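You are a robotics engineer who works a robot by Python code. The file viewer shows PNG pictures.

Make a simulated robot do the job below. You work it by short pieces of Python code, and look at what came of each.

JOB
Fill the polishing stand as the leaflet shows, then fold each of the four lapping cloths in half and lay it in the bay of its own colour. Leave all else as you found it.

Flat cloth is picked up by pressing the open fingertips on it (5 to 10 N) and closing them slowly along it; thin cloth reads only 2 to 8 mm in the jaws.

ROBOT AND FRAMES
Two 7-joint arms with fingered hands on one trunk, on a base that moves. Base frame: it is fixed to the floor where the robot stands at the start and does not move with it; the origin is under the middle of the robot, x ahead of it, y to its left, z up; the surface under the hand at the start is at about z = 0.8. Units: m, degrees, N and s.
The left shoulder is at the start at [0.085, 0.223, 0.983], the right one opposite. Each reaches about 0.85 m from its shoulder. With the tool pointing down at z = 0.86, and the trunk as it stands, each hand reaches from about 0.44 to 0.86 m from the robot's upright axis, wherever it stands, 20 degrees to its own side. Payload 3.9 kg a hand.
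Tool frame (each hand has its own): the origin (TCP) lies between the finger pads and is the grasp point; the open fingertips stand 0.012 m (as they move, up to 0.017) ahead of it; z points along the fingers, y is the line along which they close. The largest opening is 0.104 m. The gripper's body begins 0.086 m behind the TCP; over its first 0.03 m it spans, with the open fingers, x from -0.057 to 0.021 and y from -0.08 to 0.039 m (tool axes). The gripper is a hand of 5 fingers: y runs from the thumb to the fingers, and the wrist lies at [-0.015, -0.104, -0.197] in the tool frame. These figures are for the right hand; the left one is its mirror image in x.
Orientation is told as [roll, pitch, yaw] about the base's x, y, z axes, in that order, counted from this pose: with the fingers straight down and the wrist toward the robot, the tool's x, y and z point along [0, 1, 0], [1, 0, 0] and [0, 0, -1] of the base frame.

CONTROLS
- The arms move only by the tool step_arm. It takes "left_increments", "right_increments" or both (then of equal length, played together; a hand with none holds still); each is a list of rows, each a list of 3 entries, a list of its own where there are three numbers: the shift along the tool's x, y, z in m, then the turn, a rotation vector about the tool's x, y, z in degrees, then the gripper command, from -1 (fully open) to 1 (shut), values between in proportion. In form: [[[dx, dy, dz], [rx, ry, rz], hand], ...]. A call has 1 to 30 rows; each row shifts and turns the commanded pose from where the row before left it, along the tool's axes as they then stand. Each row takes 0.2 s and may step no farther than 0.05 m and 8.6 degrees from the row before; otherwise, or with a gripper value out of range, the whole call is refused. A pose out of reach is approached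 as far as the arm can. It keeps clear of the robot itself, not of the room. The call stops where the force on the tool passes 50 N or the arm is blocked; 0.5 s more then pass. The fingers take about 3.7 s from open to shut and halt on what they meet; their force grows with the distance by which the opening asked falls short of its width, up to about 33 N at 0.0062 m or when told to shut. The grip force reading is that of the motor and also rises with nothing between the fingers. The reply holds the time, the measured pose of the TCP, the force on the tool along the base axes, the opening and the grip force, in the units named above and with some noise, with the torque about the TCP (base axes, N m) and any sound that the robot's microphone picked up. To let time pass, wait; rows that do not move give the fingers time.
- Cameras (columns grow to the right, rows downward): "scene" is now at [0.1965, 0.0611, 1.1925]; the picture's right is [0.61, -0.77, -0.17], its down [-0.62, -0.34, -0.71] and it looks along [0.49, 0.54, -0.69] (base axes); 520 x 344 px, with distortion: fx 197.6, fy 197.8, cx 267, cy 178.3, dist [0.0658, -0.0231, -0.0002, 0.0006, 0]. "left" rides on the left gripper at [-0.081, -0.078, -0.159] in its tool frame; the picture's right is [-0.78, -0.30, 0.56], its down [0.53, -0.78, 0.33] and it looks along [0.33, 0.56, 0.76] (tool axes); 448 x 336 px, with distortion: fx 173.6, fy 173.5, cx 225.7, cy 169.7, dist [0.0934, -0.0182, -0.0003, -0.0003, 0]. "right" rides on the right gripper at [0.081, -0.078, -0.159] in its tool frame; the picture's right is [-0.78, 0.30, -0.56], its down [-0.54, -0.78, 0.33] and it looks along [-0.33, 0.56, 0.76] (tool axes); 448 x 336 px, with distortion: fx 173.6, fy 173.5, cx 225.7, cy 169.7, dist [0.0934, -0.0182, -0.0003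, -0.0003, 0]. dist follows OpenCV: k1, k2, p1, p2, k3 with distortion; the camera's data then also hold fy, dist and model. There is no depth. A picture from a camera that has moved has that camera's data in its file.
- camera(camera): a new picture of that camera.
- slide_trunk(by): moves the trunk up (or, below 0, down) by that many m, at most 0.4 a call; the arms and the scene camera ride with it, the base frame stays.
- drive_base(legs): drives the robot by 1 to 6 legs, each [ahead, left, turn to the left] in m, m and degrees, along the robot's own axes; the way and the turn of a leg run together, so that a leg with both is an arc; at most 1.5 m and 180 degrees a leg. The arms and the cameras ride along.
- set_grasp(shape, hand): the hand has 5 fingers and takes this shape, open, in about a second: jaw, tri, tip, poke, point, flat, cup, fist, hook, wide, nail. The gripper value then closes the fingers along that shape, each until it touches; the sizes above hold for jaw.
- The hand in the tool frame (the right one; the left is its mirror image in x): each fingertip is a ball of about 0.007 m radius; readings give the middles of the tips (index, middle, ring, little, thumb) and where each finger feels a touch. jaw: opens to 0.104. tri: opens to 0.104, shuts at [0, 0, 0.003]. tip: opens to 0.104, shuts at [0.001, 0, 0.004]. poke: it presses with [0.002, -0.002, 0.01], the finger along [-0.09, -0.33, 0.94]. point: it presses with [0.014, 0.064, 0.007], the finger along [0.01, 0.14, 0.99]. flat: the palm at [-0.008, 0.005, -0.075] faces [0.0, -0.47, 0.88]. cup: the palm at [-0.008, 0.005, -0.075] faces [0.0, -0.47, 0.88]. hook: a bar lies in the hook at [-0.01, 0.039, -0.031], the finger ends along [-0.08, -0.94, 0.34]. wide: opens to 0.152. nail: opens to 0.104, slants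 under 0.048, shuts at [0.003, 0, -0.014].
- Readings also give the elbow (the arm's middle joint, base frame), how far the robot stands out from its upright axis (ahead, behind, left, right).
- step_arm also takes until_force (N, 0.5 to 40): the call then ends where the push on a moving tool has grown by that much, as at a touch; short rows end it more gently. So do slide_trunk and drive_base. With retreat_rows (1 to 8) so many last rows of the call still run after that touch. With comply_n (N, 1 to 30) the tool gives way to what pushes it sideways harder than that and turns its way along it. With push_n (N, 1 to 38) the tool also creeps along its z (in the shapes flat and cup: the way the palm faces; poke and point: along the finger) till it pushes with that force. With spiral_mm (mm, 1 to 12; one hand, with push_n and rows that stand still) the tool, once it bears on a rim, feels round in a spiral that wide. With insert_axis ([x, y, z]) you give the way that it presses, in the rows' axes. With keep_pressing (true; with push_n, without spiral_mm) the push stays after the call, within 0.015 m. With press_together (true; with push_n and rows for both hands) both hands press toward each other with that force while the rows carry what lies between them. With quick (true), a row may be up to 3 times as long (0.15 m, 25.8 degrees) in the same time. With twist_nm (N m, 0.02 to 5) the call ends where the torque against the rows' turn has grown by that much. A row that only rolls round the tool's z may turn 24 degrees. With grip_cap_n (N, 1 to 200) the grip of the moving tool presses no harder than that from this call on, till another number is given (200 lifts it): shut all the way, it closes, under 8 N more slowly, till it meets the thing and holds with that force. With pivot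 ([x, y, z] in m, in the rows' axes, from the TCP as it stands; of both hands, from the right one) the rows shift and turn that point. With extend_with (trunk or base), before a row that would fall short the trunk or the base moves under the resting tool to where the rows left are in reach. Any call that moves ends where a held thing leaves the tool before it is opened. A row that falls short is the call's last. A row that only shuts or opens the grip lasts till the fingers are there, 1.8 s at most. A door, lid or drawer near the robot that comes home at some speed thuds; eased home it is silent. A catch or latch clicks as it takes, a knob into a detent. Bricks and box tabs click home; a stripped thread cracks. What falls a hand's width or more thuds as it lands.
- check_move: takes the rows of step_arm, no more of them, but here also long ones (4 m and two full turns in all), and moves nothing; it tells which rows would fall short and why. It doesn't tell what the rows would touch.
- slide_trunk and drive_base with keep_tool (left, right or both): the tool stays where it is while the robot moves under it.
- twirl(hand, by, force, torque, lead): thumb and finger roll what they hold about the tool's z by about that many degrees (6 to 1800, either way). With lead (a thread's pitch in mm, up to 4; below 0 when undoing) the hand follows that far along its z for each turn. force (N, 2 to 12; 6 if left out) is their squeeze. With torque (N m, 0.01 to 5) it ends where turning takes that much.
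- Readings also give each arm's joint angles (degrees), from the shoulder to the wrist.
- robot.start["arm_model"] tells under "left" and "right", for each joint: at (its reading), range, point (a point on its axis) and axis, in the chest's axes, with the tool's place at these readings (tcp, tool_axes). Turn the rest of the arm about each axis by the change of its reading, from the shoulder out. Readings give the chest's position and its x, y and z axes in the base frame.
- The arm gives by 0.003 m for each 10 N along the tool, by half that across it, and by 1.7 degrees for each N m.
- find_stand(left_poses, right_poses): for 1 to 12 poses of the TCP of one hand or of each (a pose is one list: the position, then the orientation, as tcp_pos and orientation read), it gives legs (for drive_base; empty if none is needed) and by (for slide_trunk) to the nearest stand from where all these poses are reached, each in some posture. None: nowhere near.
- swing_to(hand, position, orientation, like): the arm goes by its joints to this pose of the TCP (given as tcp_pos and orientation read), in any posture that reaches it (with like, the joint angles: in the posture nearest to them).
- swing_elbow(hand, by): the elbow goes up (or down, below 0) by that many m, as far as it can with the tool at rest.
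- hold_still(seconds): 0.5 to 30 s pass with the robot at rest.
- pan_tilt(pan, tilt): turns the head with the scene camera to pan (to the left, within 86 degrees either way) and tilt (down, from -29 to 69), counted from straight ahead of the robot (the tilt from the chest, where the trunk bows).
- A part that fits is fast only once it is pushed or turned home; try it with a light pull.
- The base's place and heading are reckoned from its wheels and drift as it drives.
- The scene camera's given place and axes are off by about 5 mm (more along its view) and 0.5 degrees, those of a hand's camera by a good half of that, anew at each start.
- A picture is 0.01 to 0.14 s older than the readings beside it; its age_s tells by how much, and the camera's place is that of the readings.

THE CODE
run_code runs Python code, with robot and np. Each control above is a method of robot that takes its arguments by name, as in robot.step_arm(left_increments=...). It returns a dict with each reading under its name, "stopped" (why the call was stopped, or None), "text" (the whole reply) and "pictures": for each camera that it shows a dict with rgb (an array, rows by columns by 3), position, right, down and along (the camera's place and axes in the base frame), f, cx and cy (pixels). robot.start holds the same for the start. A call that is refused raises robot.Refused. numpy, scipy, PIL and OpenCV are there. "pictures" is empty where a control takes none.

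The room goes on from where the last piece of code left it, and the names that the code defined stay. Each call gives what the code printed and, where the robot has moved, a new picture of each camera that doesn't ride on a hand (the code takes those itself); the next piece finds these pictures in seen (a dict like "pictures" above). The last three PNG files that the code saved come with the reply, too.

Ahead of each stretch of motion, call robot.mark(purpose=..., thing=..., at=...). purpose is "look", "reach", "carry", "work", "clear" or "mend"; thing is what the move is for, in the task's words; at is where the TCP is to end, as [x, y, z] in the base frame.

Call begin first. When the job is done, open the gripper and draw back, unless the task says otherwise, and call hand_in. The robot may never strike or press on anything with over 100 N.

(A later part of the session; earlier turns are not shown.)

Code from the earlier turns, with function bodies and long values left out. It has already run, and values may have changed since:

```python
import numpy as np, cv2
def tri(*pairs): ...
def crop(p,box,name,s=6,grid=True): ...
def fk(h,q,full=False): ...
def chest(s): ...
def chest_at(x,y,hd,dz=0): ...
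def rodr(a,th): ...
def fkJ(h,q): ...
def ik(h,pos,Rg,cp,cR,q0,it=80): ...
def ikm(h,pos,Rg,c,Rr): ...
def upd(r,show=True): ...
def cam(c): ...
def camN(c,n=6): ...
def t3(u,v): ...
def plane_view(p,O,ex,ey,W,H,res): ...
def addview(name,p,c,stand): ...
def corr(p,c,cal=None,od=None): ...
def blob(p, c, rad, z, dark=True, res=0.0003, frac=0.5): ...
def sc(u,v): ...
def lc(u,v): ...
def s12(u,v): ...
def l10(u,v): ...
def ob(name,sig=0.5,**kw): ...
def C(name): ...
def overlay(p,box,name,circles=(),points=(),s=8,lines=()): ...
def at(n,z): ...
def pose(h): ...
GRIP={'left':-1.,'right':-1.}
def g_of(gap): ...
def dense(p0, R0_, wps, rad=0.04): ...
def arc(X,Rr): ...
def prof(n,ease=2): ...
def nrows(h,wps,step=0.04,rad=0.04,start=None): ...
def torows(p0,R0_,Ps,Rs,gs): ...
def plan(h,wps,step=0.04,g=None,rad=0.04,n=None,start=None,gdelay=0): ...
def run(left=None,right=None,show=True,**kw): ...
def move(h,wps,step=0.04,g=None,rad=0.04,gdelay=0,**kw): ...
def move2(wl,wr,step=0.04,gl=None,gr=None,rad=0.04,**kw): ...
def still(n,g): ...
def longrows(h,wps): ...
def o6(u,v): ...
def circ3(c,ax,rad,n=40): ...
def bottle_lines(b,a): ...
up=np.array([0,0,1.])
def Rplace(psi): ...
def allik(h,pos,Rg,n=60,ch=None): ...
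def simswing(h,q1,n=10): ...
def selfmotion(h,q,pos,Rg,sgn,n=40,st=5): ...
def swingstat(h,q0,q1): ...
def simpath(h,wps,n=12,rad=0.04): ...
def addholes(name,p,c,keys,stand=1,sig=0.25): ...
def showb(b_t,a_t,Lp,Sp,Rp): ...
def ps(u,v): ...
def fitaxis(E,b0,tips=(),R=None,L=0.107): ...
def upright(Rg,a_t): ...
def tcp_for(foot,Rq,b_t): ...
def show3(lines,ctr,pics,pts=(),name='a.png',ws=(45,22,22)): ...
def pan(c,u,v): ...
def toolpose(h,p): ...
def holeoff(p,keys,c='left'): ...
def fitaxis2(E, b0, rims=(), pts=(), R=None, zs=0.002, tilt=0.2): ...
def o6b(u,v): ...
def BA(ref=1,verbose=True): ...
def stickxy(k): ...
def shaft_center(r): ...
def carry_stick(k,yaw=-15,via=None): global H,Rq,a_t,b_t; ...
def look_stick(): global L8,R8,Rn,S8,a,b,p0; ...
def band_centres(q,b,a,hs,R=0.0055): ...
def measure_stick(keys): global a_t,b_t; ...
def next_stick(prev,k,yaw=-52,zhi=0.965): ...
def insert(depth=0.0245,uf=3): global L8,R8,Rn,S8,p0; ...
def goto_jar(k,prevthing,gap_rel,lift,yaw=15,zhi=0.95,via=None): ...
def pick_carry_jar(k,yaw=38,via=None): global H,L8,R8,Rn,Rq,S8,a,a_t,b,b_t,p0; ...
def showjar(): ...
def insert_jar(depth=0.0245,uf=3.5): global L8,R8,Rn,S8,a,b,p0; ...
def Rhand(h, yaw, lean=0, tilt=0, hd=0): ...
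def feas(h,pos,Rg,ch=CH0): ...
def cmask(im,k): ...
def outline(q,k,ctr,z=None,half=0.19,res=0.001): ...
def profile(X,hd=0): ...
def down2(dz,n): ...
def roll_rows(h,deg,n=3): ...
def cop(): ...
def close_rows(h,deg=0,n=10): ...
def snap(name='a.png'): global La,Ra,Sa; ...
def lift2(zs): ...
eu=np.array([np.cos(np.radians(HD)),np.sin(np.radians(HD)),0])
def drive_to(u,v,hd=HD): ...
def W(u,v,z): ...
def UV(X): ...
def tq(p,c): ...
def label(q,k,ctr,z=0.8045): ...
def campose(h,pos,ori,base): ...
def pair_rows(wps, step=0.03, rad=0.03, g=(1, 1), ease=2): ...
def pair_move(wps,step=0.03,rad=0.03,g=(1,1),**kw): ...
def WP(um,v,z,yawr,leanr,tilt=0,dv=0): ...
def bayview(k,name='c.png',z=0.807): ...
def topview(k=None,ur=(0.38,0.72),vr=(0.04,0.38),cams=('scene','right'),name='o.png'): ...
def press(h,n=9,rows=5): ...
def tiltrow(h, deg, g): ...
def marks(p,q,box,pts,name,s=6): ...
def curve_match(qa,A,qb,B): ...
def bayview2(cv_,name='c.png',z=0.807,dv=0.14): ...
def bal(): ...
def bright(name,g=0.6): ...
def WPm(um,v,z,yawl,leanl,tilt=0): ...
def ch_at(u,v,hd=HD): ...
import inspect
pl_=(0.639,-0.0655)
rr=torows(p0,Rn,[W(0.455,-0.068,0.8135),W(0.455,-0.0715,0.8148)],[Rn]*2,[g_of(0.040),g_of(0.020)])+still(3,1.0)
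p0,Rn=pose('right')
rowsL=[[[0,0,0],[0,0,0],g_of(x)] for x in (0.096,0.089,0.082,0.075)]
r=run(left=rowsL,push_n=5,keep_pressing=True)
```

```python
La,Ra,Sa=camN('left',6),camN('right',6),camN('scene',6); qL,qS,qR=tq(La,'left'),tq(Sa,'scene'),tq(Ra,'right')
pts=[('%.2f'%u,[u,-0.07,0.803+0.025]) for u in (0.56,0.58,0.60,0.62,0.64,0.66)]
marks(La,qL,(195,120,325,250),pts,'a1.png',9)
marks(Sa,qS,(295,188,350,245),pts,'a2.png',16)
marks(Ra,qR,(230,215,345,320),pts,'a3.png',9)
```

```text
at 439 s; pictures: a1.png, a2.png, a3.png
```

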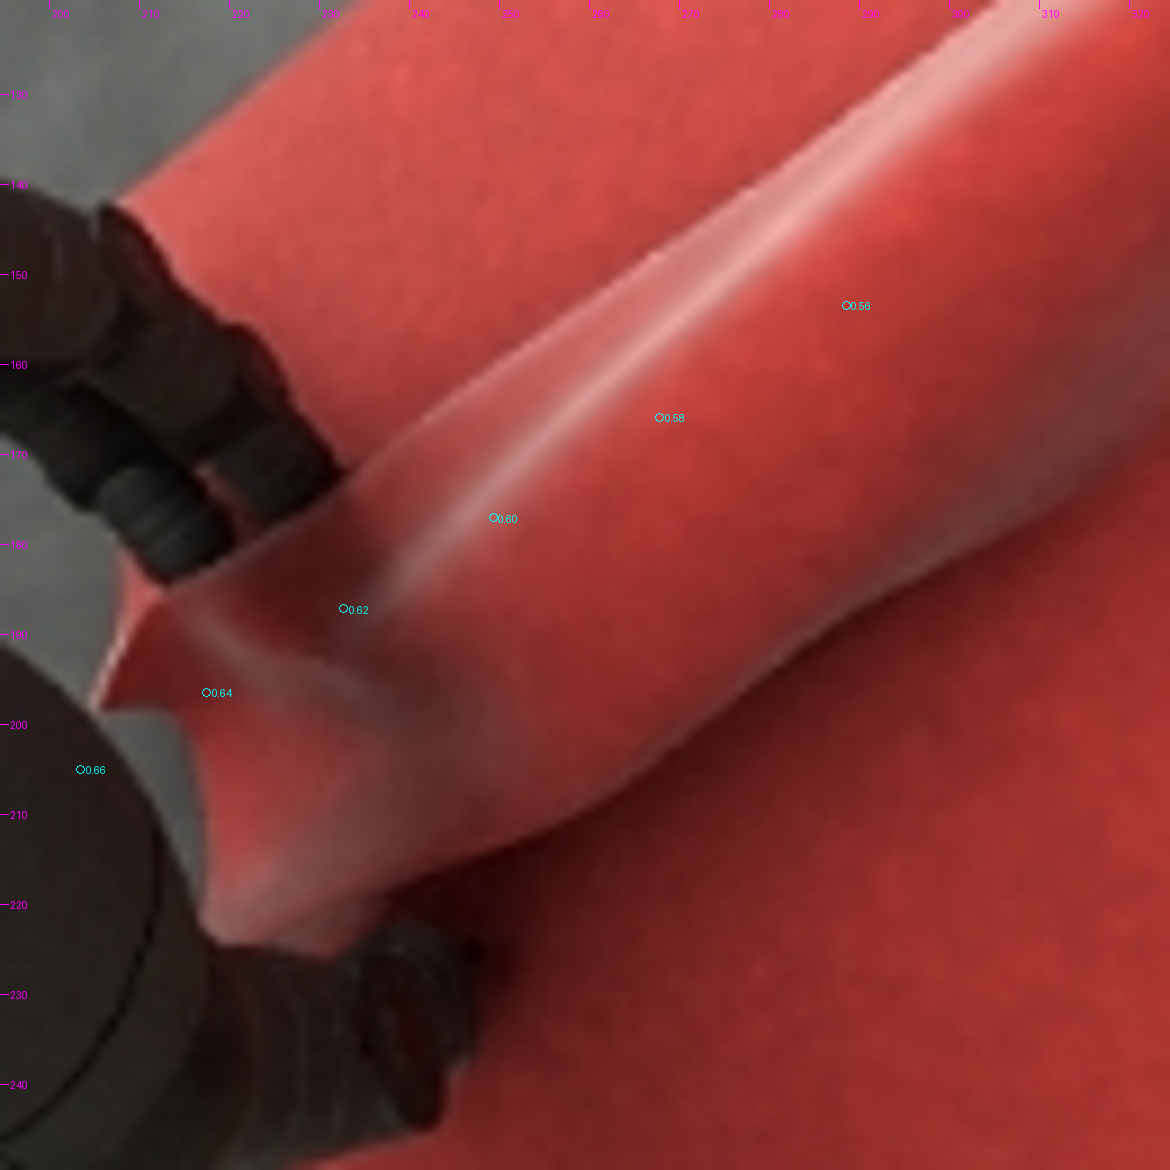

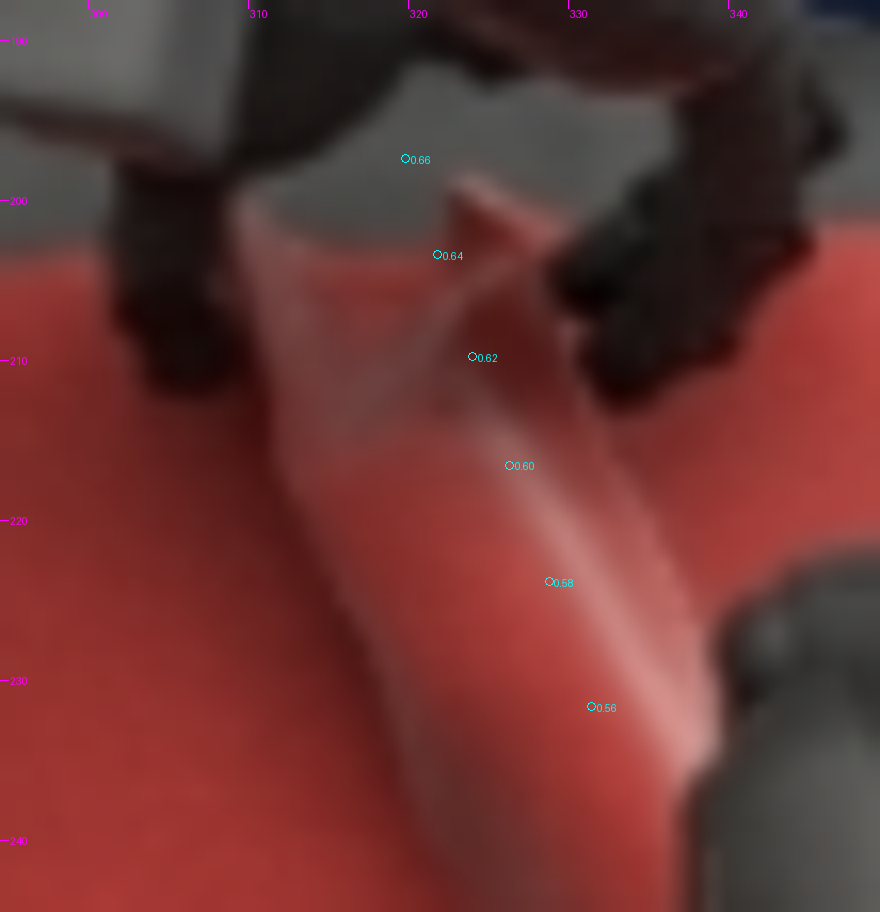

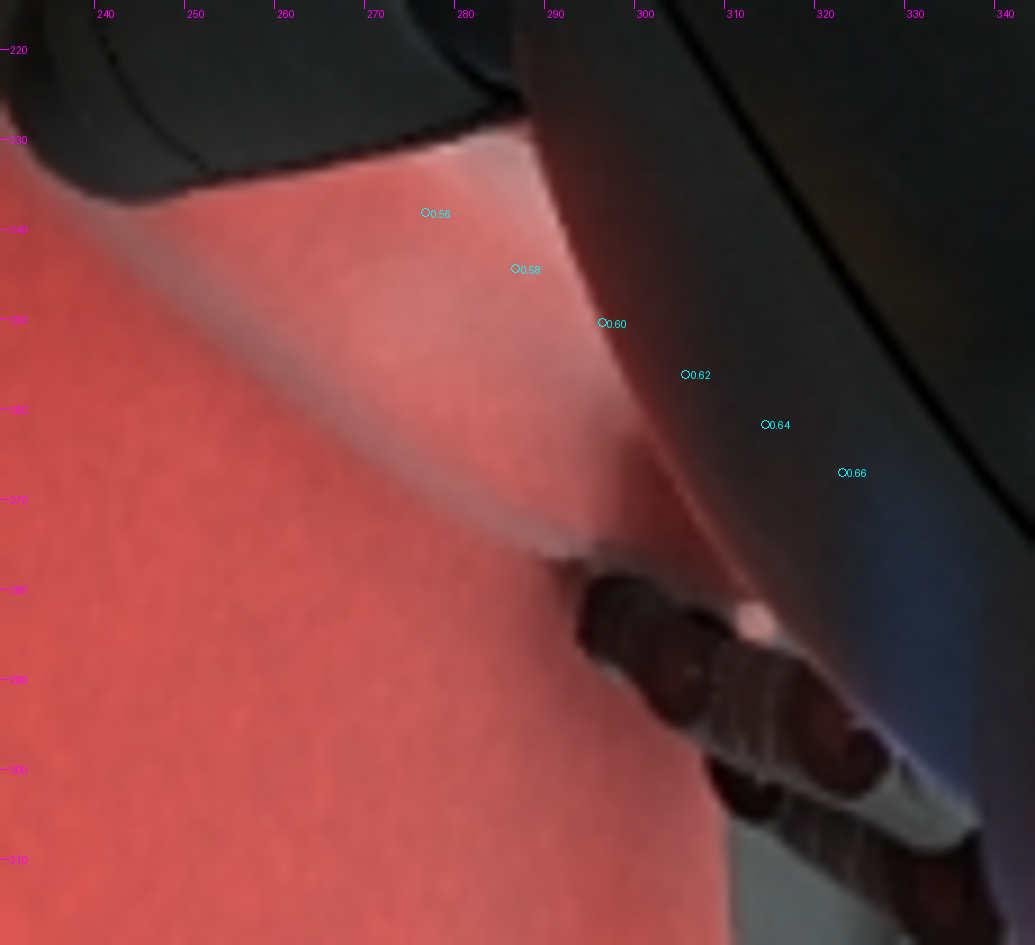

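```python
p0,Rn=pose('left'); gq=g_of(0.060)
rl=torows(p0,Rn,[W(0.638,-0.066,0.817),W(0.632,-0.067,0.820),W(0.622,-0.068,0.8205),W(0.618,-0.0685,0.8205)],[Rn]*4,[GRIP['left'],g_of(0.068),gq,gq])
r=run(left=rl); print(r['left_fingertips'])
La,Ra,Sa=camN('left',4),camN('right',4),camN('scene',4); qL,qS,qR=tq(La,'left'),tq(Sa,'scene'),tq(Ra,'right')
marks(La,qL,(175,120,315,260),pts,'a1.png',8)
marks(Sa,qS,(295,188,350,245),pts,'a2.png',16)
topview(ur=(0.38,0.72),vr=(-0.24,0.10),cams=('left','right','scene'))
```

```text
stopped: None t 440.5
  left [ 0.621  -0.0262  0.8179] [2.1, -0.3, -83.6] F [0.4, 0.4, -0.4] gap 0.0599 gf 0.1 q [ 98.   4. -75.  79.  88. -66. -15.]
  | left joints allow a turn about the tool's z of: [60.0, -100.0]
[[-0.0085, 0.0375, 0.0035], [0.0094, 0.0368, 0.0037], [0.0256, -0.0071, -0.0566], [0.0366, -0.0078, -0.062], [-0.0007, -0.0374, 0.0025]]
at 441 s; pictures: scene, a2.png, t.png, o.png
```

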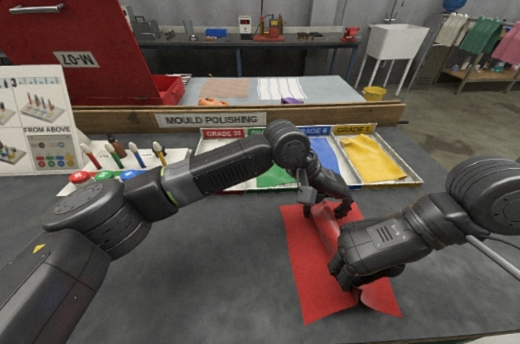

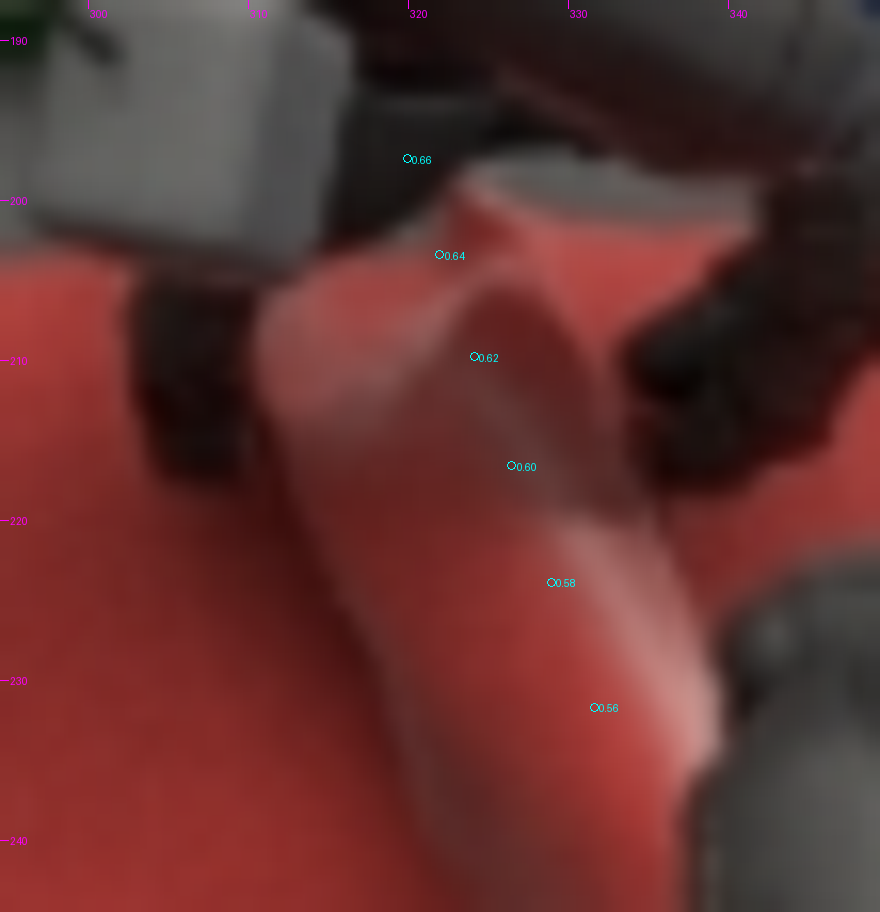

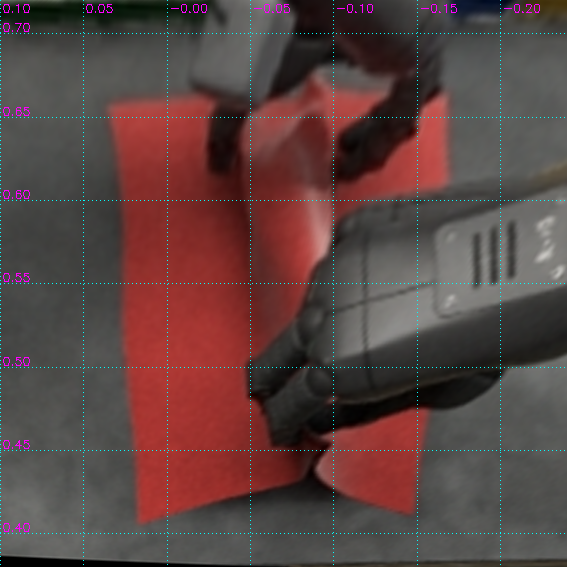

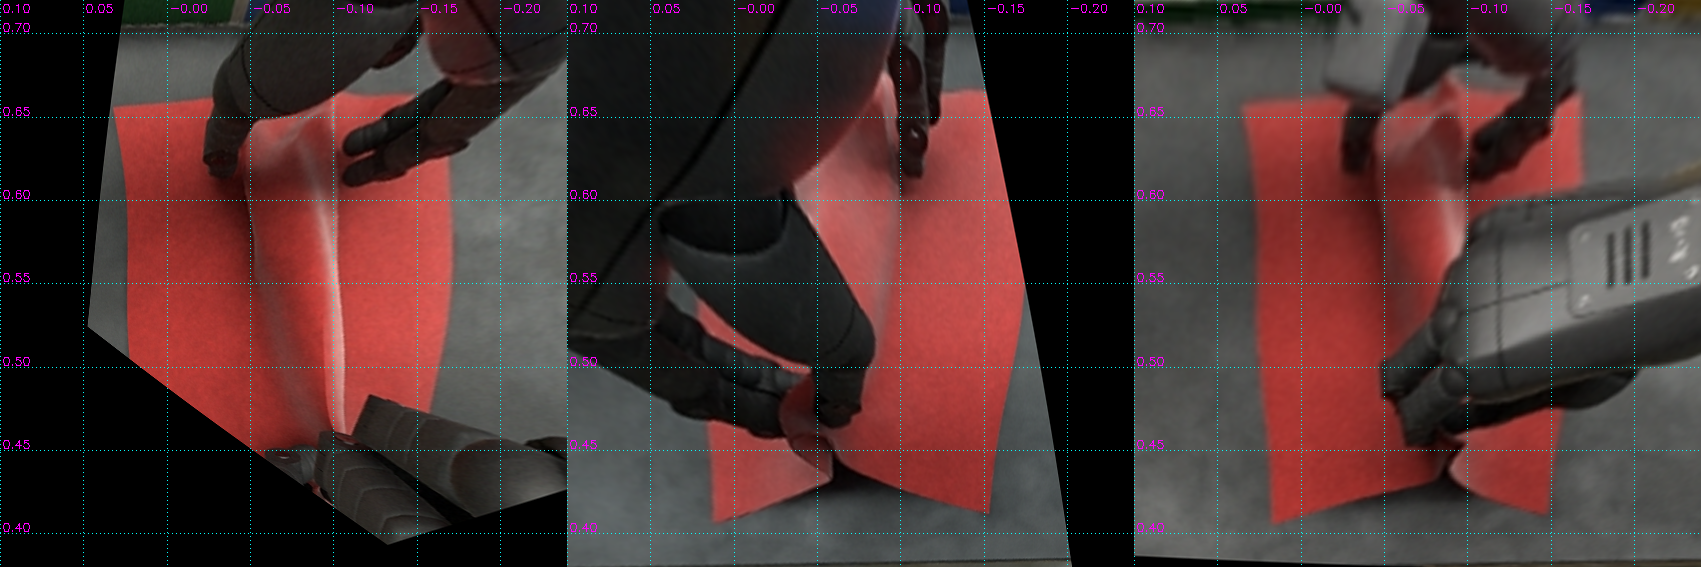

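```python
robot.mark(purpose='work',thing='red lapping cloth',at=W(0.618,-0.070,0.845).tolist())
p0,Rn=pose('left')
rl=torows(p0,Rn,[W(0.6165,-0.0695,0.8185)],[Rn],[1.0])+still(2,1.0)
r=run(left=rl,grip_cap_n=15); print(r['left_fingertips'])
p0,Rn=pose('left')
if r['left_finger_gap']<0.012:
    r=run(left=torows(p0,Rn,[p0+up*z+eu*z*0.08 for z in (0.004,0.012,0.021,0.027,0.030)],[Rn]*5,[1.0]*5)); print(r['left_fingertips'])
snap(); topview(ur=(0.38,0.72),vr=(-0.24,0.10),cams=('left','right','scene'))
```

```text
stopped: None t 441.6
  left [ 0.6201 -0.0259  0.8186] [2.1, -0.3, -83.6] F [0.4, 0.3, -0.3] gap 0.0353 gf 0.1 q [ 98.   4. -75.  80.  88. -66. -15.]
  | left joints allow a turn about the tool's z of: [60.0, -100.0]
[[-0.0087, 0.0223, 0.0038], [0.0091, 0.0227, 0.004], [0.0256, -0.0071, -0.0566], [0.0366, -0.0078, -0.062], [0.0004, -0.0267, 0.0031]]
at 444 s; pictures: scene, a.png, t.png, o.png
```

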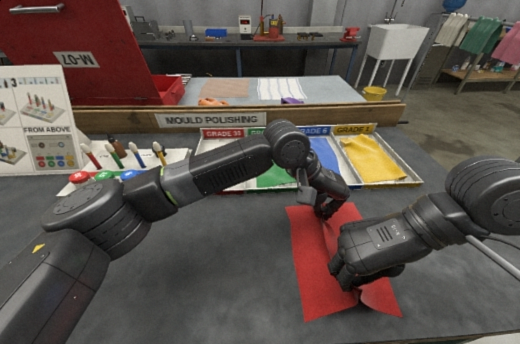

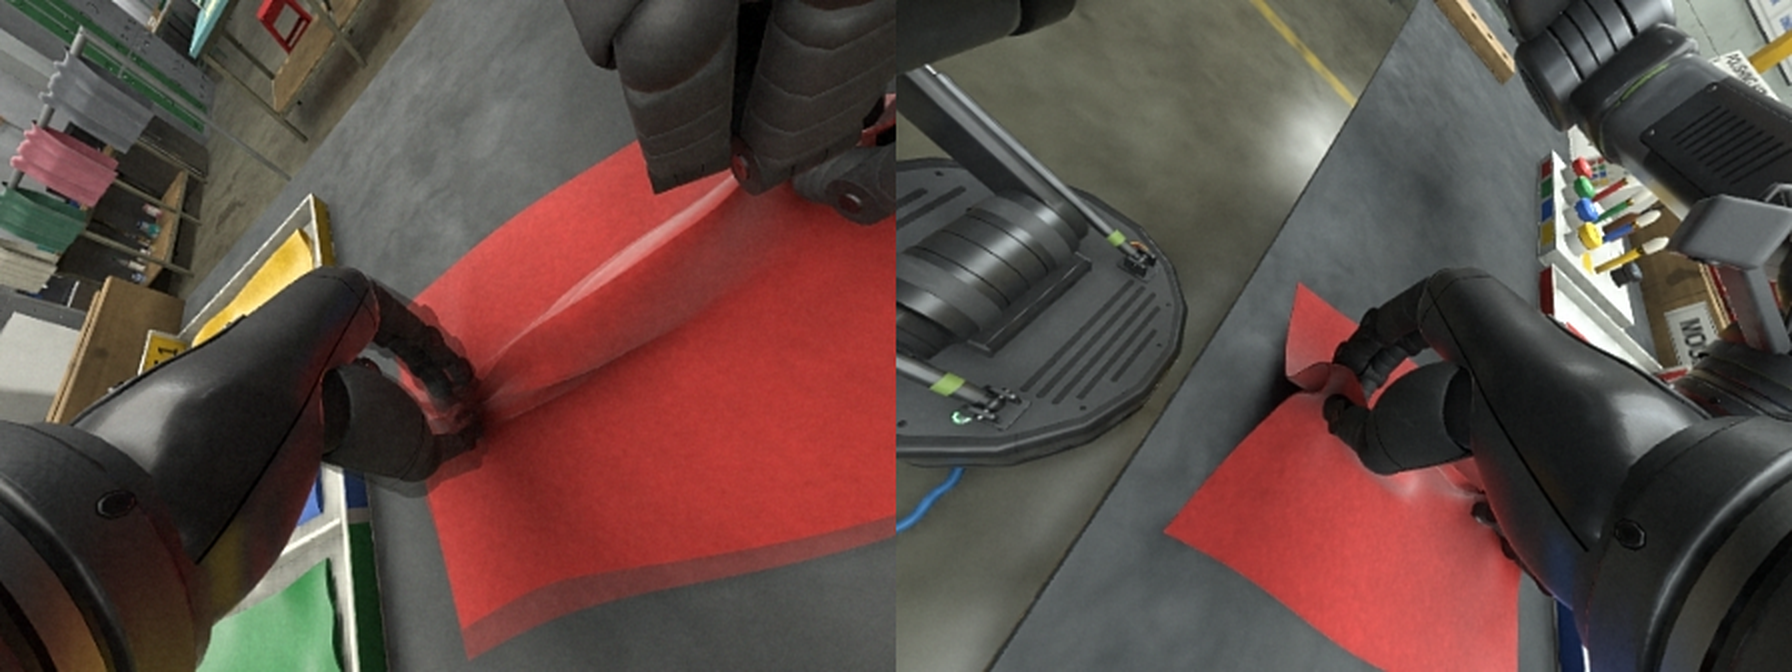

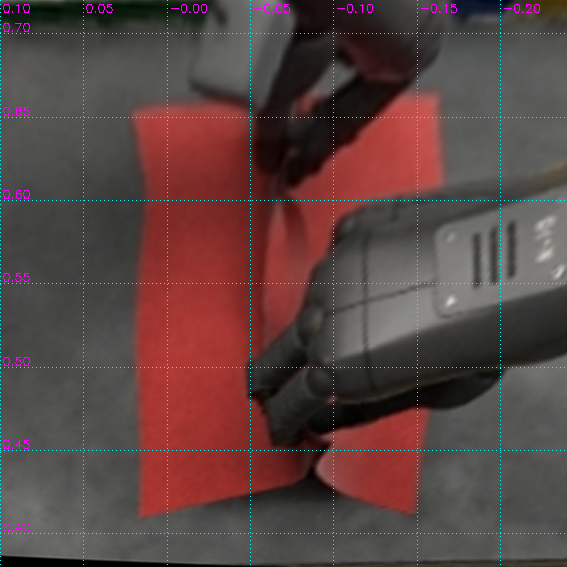

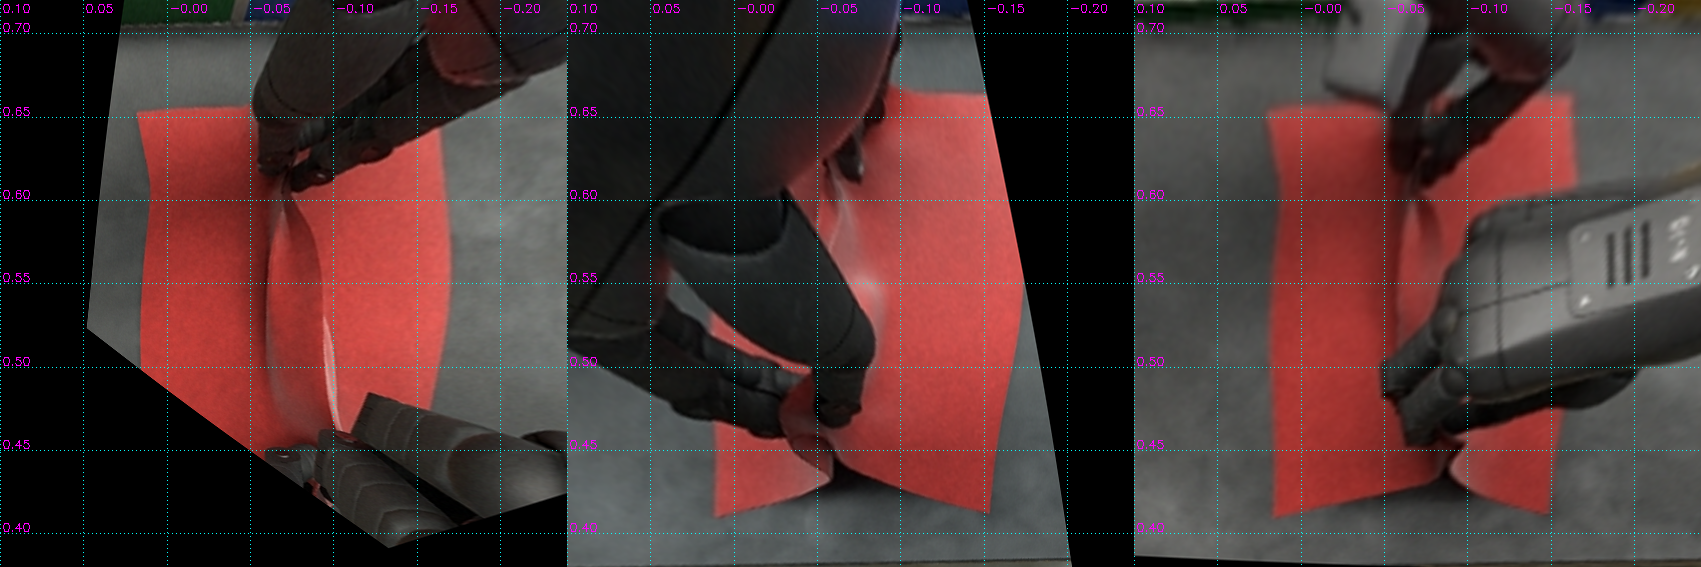

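```python
r=upd(robot.step_arm(left_increments=still(1,1.0)),False); print(r['left_finger_gap'],r['left_gripper_force'],r['left_fingertips'])
robot.mark(purpose='work',thing='red lapping cloth',at=W(0.619,-0.070,0.972).tolist())
pL,RL_=pose('left'); pR,RR_=pose('right')
zs=np.array([0.823,0.832,0.845,0.861,0.879,0.898,0.917,0.935,0.951,0.963,0.970,0.972])
uL=UV(pL);uR=UV(pR)
PL=[W(uL[0]+0.003*min(1,i/4),uL[1],z) for i,z in enumerate(zs)]
PR=[W(uR[0],uR[1],max(uR[2]+0.0005*i,z)) for i,z in enumerate(zs)]
rl=torows(pL,RL_,PL,[RL_]*len(zs),[1]*len(zs)); rr=torows(pR,RR_,PR,[RR_]*len(zs),[1]*len(zs))
t=robot.check_move(left_increments=rl,right_increments=rr)['text']; print(t)
if t.startswith('every') and r['left_finger_gap']<0.012:
    r=run(left=rl,right=rr); print(r['left_fingertips'],r['right_fingertips'])
    snap(); crop(Sa,(270,110,470,320),'a2.png',5)
```

```text
0.0 15.2 [[-0.0094, 0.0033, 0.004], [0.0126, 0.0038, 0.0053], [0.0257, -0.0056, -0.0641], [0.0374, -0.0063, -0.07], [0.0004, -0.0099, 0.0038]]
every row is in reach
left fingertips at the last pose, as now bent (base frame): [[0.615, -0.03, 0.968], [0.637, -0.028, 0.968], [0.646, -0.017, 1.037], [0.657, -0.015, 1.043], [0.624, -0.015, 0.968]]
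right fingertips at the last pose, as now bent (base frame): [[0.45, -0.03, 0.97], [0.467, -0.031, 0.97], [0.485, -0.043, 1.037], [0.496, -0.043, 1.042], [0.458, -0.045, 0.972]]
stopped: None t 447.1
  left [ 0.6239 -0.0259  0.9714] [2.1, -0.2, -83.7] F [0.2, 0.5, -0.7] gap 0.0 gf 14.9 q [112.  -1. -66.  69.  97. -79. -16.]
  right [ 0.459  -0.0396  0.9722] [-0.1, -0.5, 94.5] F [0.6, 0.0, 0.0] gap 0.0083 gf 14.9 q [110.  62. -57. 124. 128. -84. -19.]
  | left joints allow a turn about the tool's z of: [40.0, -110.0]
  | right joints allow a turn about the tool's z of: [200.0, -160.0]
[[-0.0094, 0.0033, 0.004], [0.0132, 0.001, 0.0028], [0.0256, -0.0038, -0.0651], [0.0372, -0.005, -0.0697], [0.0008, -0.0077, 0.0045]] [[0.009, 0.0098, 0.0023], [-0.0091, 0.0085, 0.0035], [-0.0263, -0.0052, -0.0652], [-0.037, -0.0057, -0.0701], [0.0007, -0.005, 0.0003]]
at 448 s; pictures: scene, a.png, a2.png
```

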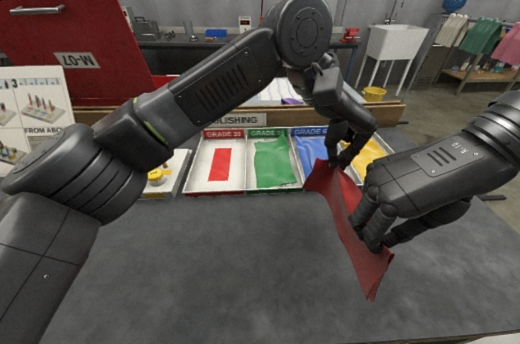

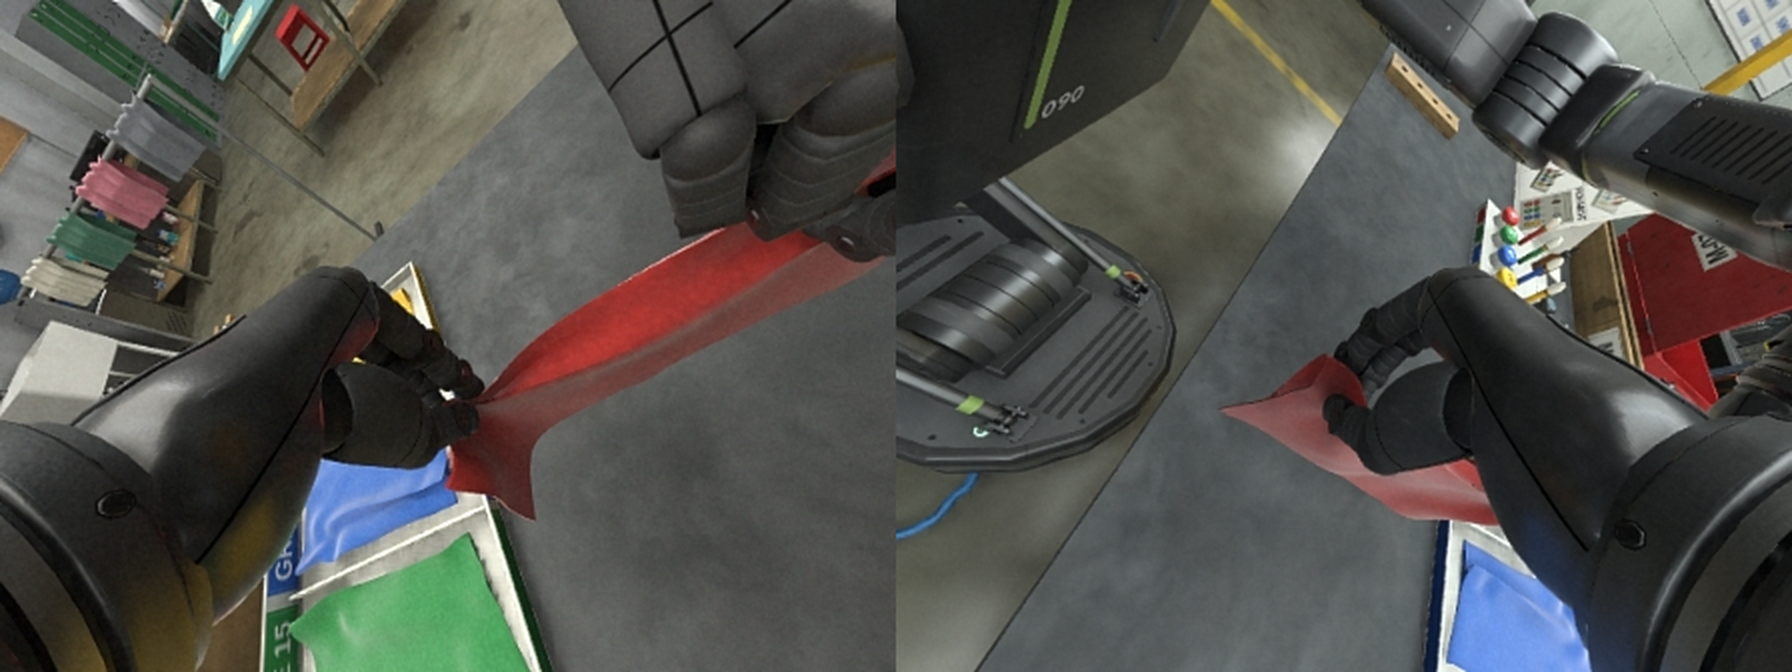

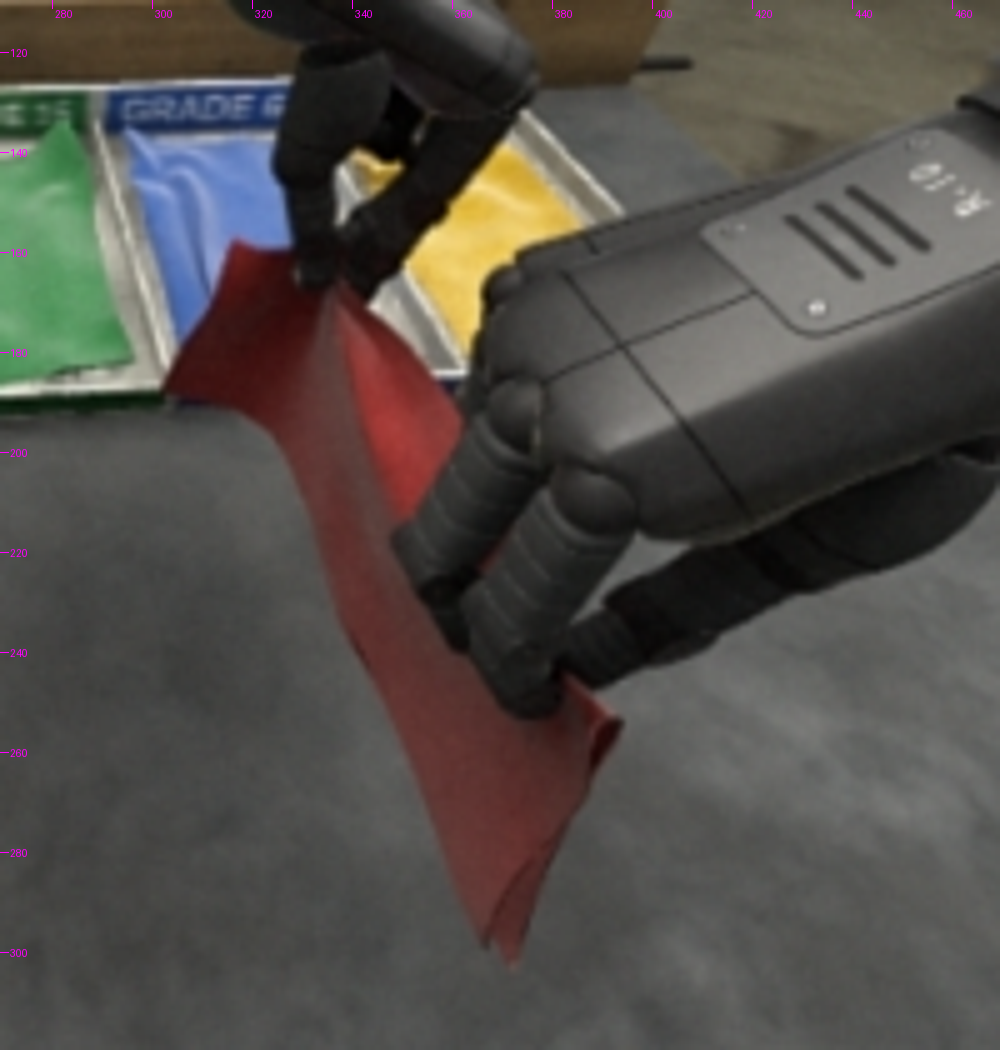

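```python
La,Ra,Sa=camN('left',6),camN('right',6),camN('scene',6); qL,qS,qR=tq(La,'left'),tq(Sa,'scene'),tq(Ra,'right')
crop(La,(205,140,335,275),'a1.png',8); bright('a1.png')
crop(Ra,(150,160,260,250),'a2.png',10); bright('a2.png')
crop(Sa,(295,145,365,215),'a3.png',14); bright('a3.png')
print(UV(pose('left')[0]),UV(pose('right')[0]))
for nm,prs in (('far corner',((qL,(267,259.5)),(qS,(302,188)))),('far top',((qL,(225,244.5)),(qS,(316.5,157.5)))),('near corner a',((qR,(162.5,205.5)),(qS,(372,303)))),('near corner b',((qR,(162.5,205.5)),(qS,(367,299)))),('near top',((qR,(214,177)),(qS,(394,253.5))))):
    X,e=tri(*prs); print(nm,X.round(3),e)
```

```text
[ 0.62057352 -0.06935797  0.9714    ] [ 0.45511954 -0.07152176  0.9722    ]
far corner [ 0.639 -0.014  0.886] [0.0003, 0.0003]
far top [ 0.637 -0.031  0.973] [0.0002, 0.0002]
near corner a [ 0.417 -0.078  0.867] [0.0013, 0.0013]
near corner b [ 0.421 -0.075  0.862] [0.0017, 0.0017]
near top [ 0.429 -0.065  0.99 ] [0.0001, 0.0001]
at 448 s; pictures: a1.png, a2.png, a3.png
```

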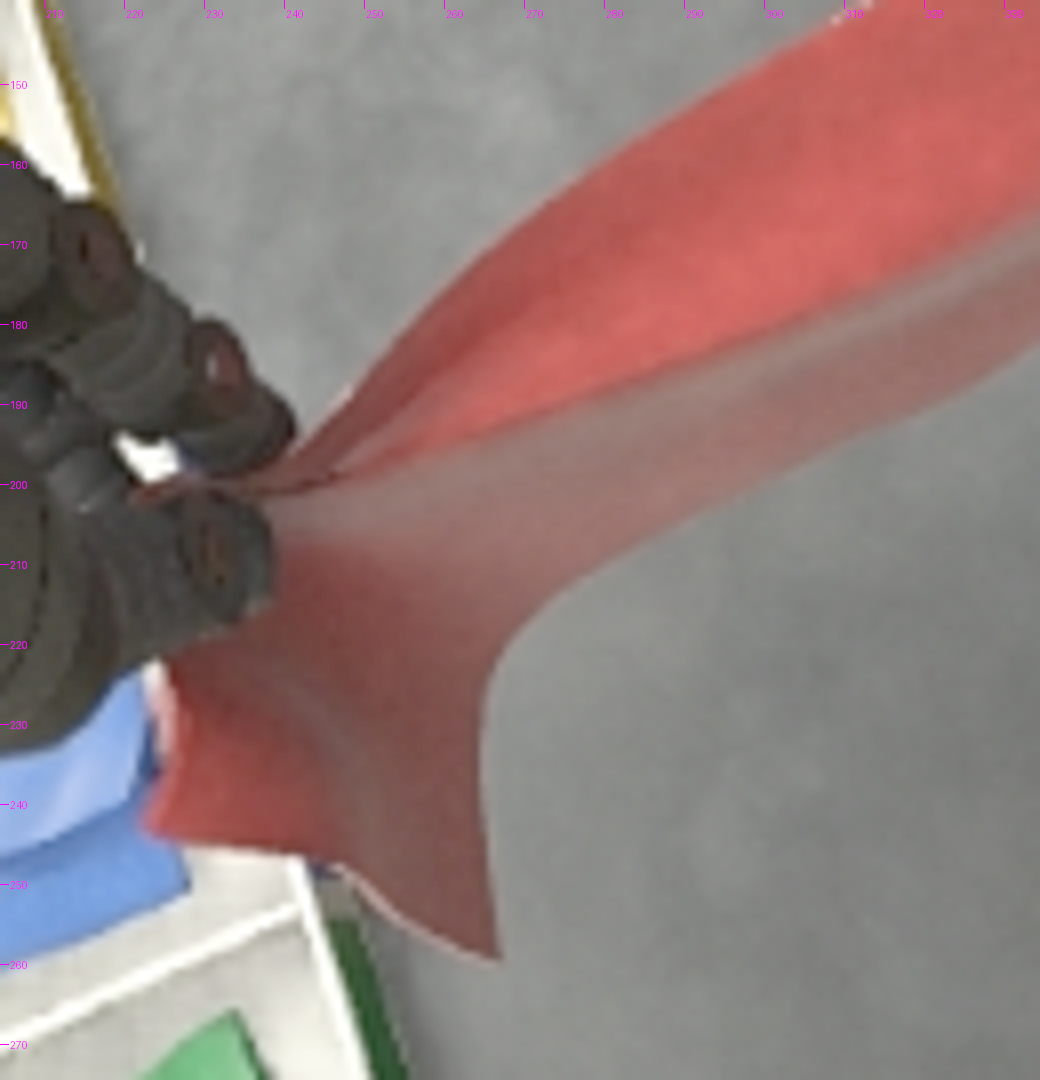

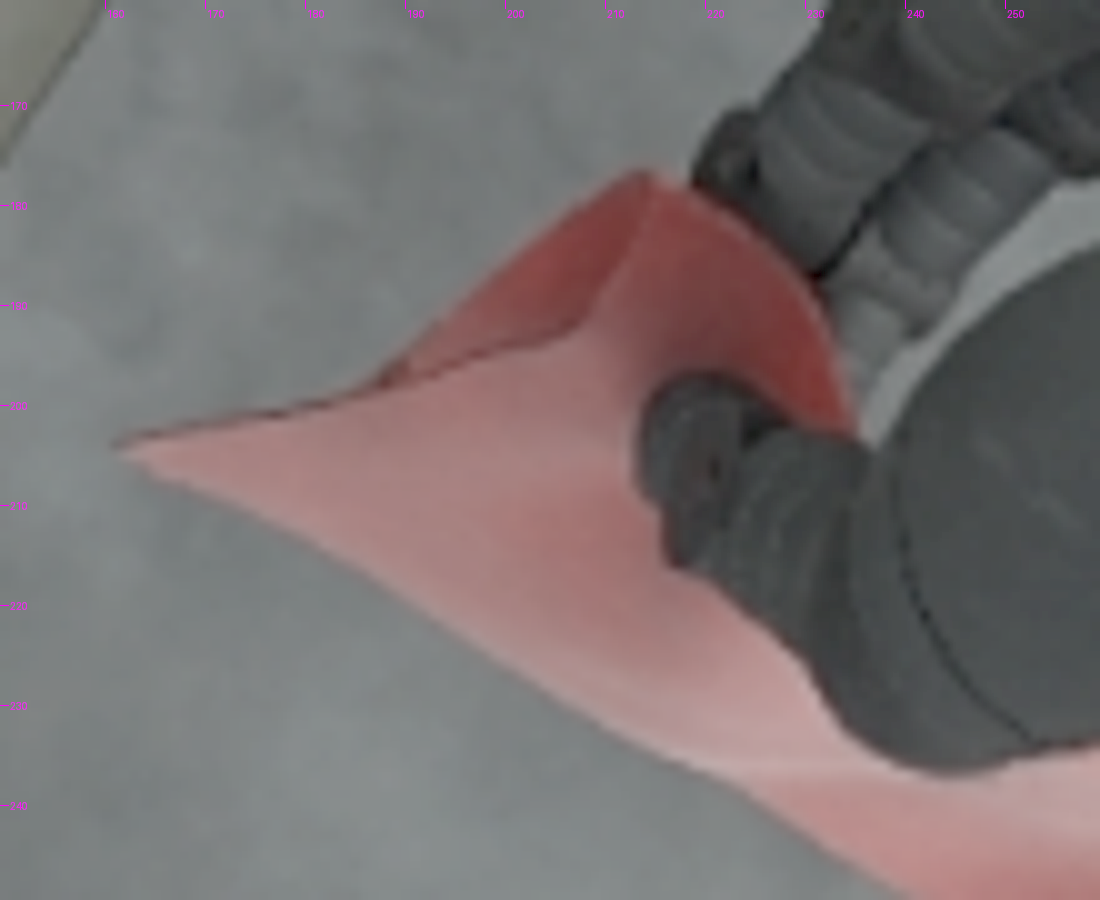

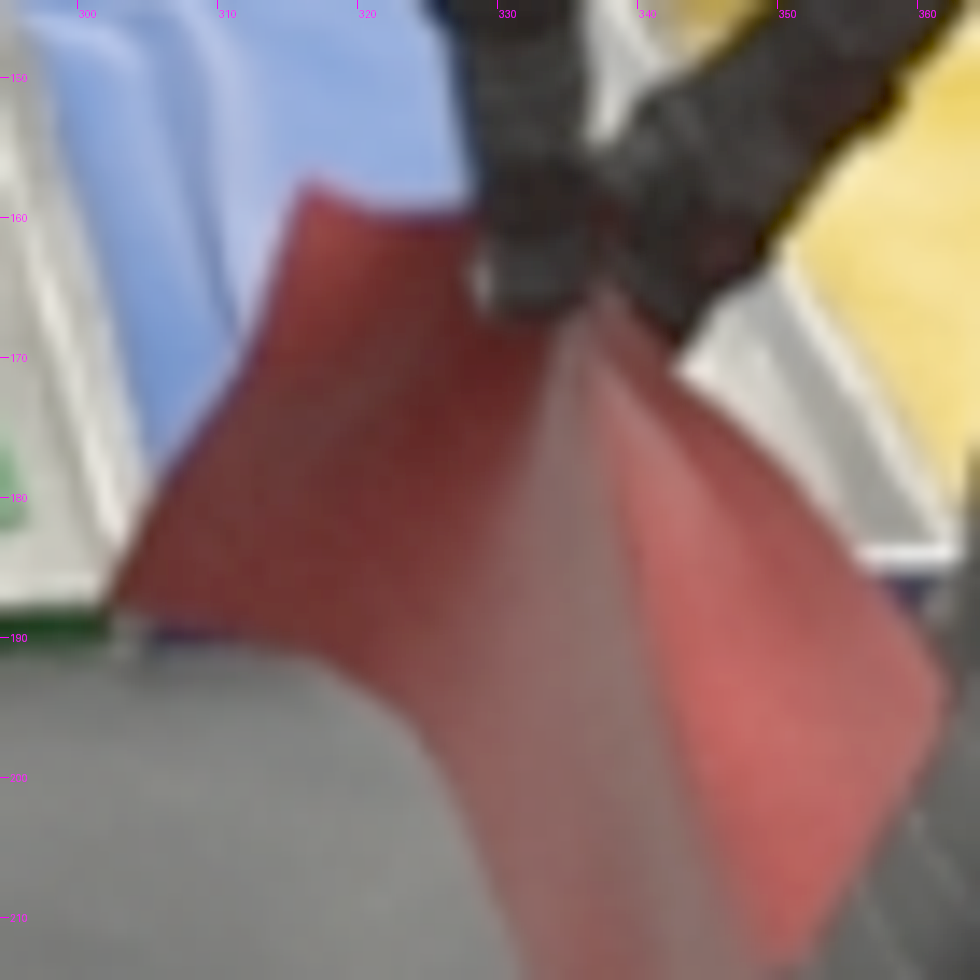

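```python
crop(Sa,(0,55,260,215),'a1.png',6)
crop(Ra,(270,50,400,170),'a2.png',8)
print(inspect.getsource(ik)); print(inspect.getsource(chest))
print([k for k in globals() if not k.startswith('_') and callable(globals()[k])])
```

```text
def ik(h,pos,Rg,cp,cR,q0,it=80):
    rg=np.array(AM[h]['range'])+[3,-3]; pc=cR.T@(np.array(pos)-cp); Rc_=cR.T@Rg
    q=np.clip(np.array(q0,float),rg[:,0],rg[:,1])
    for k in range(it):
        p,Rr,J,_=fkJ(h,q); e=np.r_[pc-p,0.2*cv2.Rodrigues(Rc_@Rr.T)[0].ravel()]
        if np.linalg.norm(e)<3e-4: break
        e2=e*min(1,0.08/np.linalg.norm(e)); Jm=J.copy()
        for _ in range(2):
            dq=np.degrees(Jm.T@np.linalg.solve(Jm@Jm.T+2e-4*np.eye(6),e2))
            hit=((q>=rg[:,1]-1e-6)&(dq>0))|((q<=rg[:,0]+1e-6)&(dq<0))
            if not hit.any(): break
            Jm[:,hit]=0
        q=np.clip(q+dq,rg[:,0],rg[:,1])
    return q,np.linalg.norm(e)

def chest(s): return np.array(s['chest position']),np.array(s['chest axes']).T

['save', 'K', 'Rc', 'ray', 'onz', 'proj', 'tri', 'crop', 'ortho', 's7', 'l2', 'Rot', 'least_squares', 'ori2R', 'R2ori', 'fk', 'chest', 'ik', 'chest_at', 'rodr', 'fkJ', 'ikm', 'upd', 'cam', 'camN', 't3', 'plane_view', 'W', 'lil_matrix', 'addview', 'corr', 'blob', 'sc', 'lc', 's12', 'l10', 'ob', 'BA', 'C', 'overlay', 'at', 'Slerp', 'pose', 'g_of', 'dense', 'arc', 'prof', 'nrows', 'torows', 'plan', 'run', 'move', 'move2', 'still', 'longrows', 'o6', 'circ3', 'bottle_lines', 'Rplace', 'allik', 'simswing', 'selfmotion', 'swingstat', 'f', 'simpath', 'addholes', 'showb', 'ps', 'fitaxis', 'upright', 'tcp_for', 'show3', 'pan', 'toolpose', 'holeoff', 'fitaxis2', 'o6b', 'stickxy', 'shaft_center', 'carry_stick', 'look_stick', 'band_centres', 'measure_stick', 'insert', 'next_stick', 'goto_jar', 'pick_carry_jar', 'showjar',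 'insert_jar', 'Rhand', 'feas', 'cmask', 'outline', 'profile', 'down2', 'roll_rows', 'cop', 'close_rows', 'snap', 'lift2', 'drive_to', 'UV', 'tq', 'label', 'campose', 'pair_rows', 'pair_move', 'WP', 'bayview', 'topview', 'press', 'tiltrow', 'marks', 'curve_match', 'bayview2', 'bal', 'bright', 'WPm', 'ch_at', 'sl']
at 448 s; pictures: a1.png, a2.png
```

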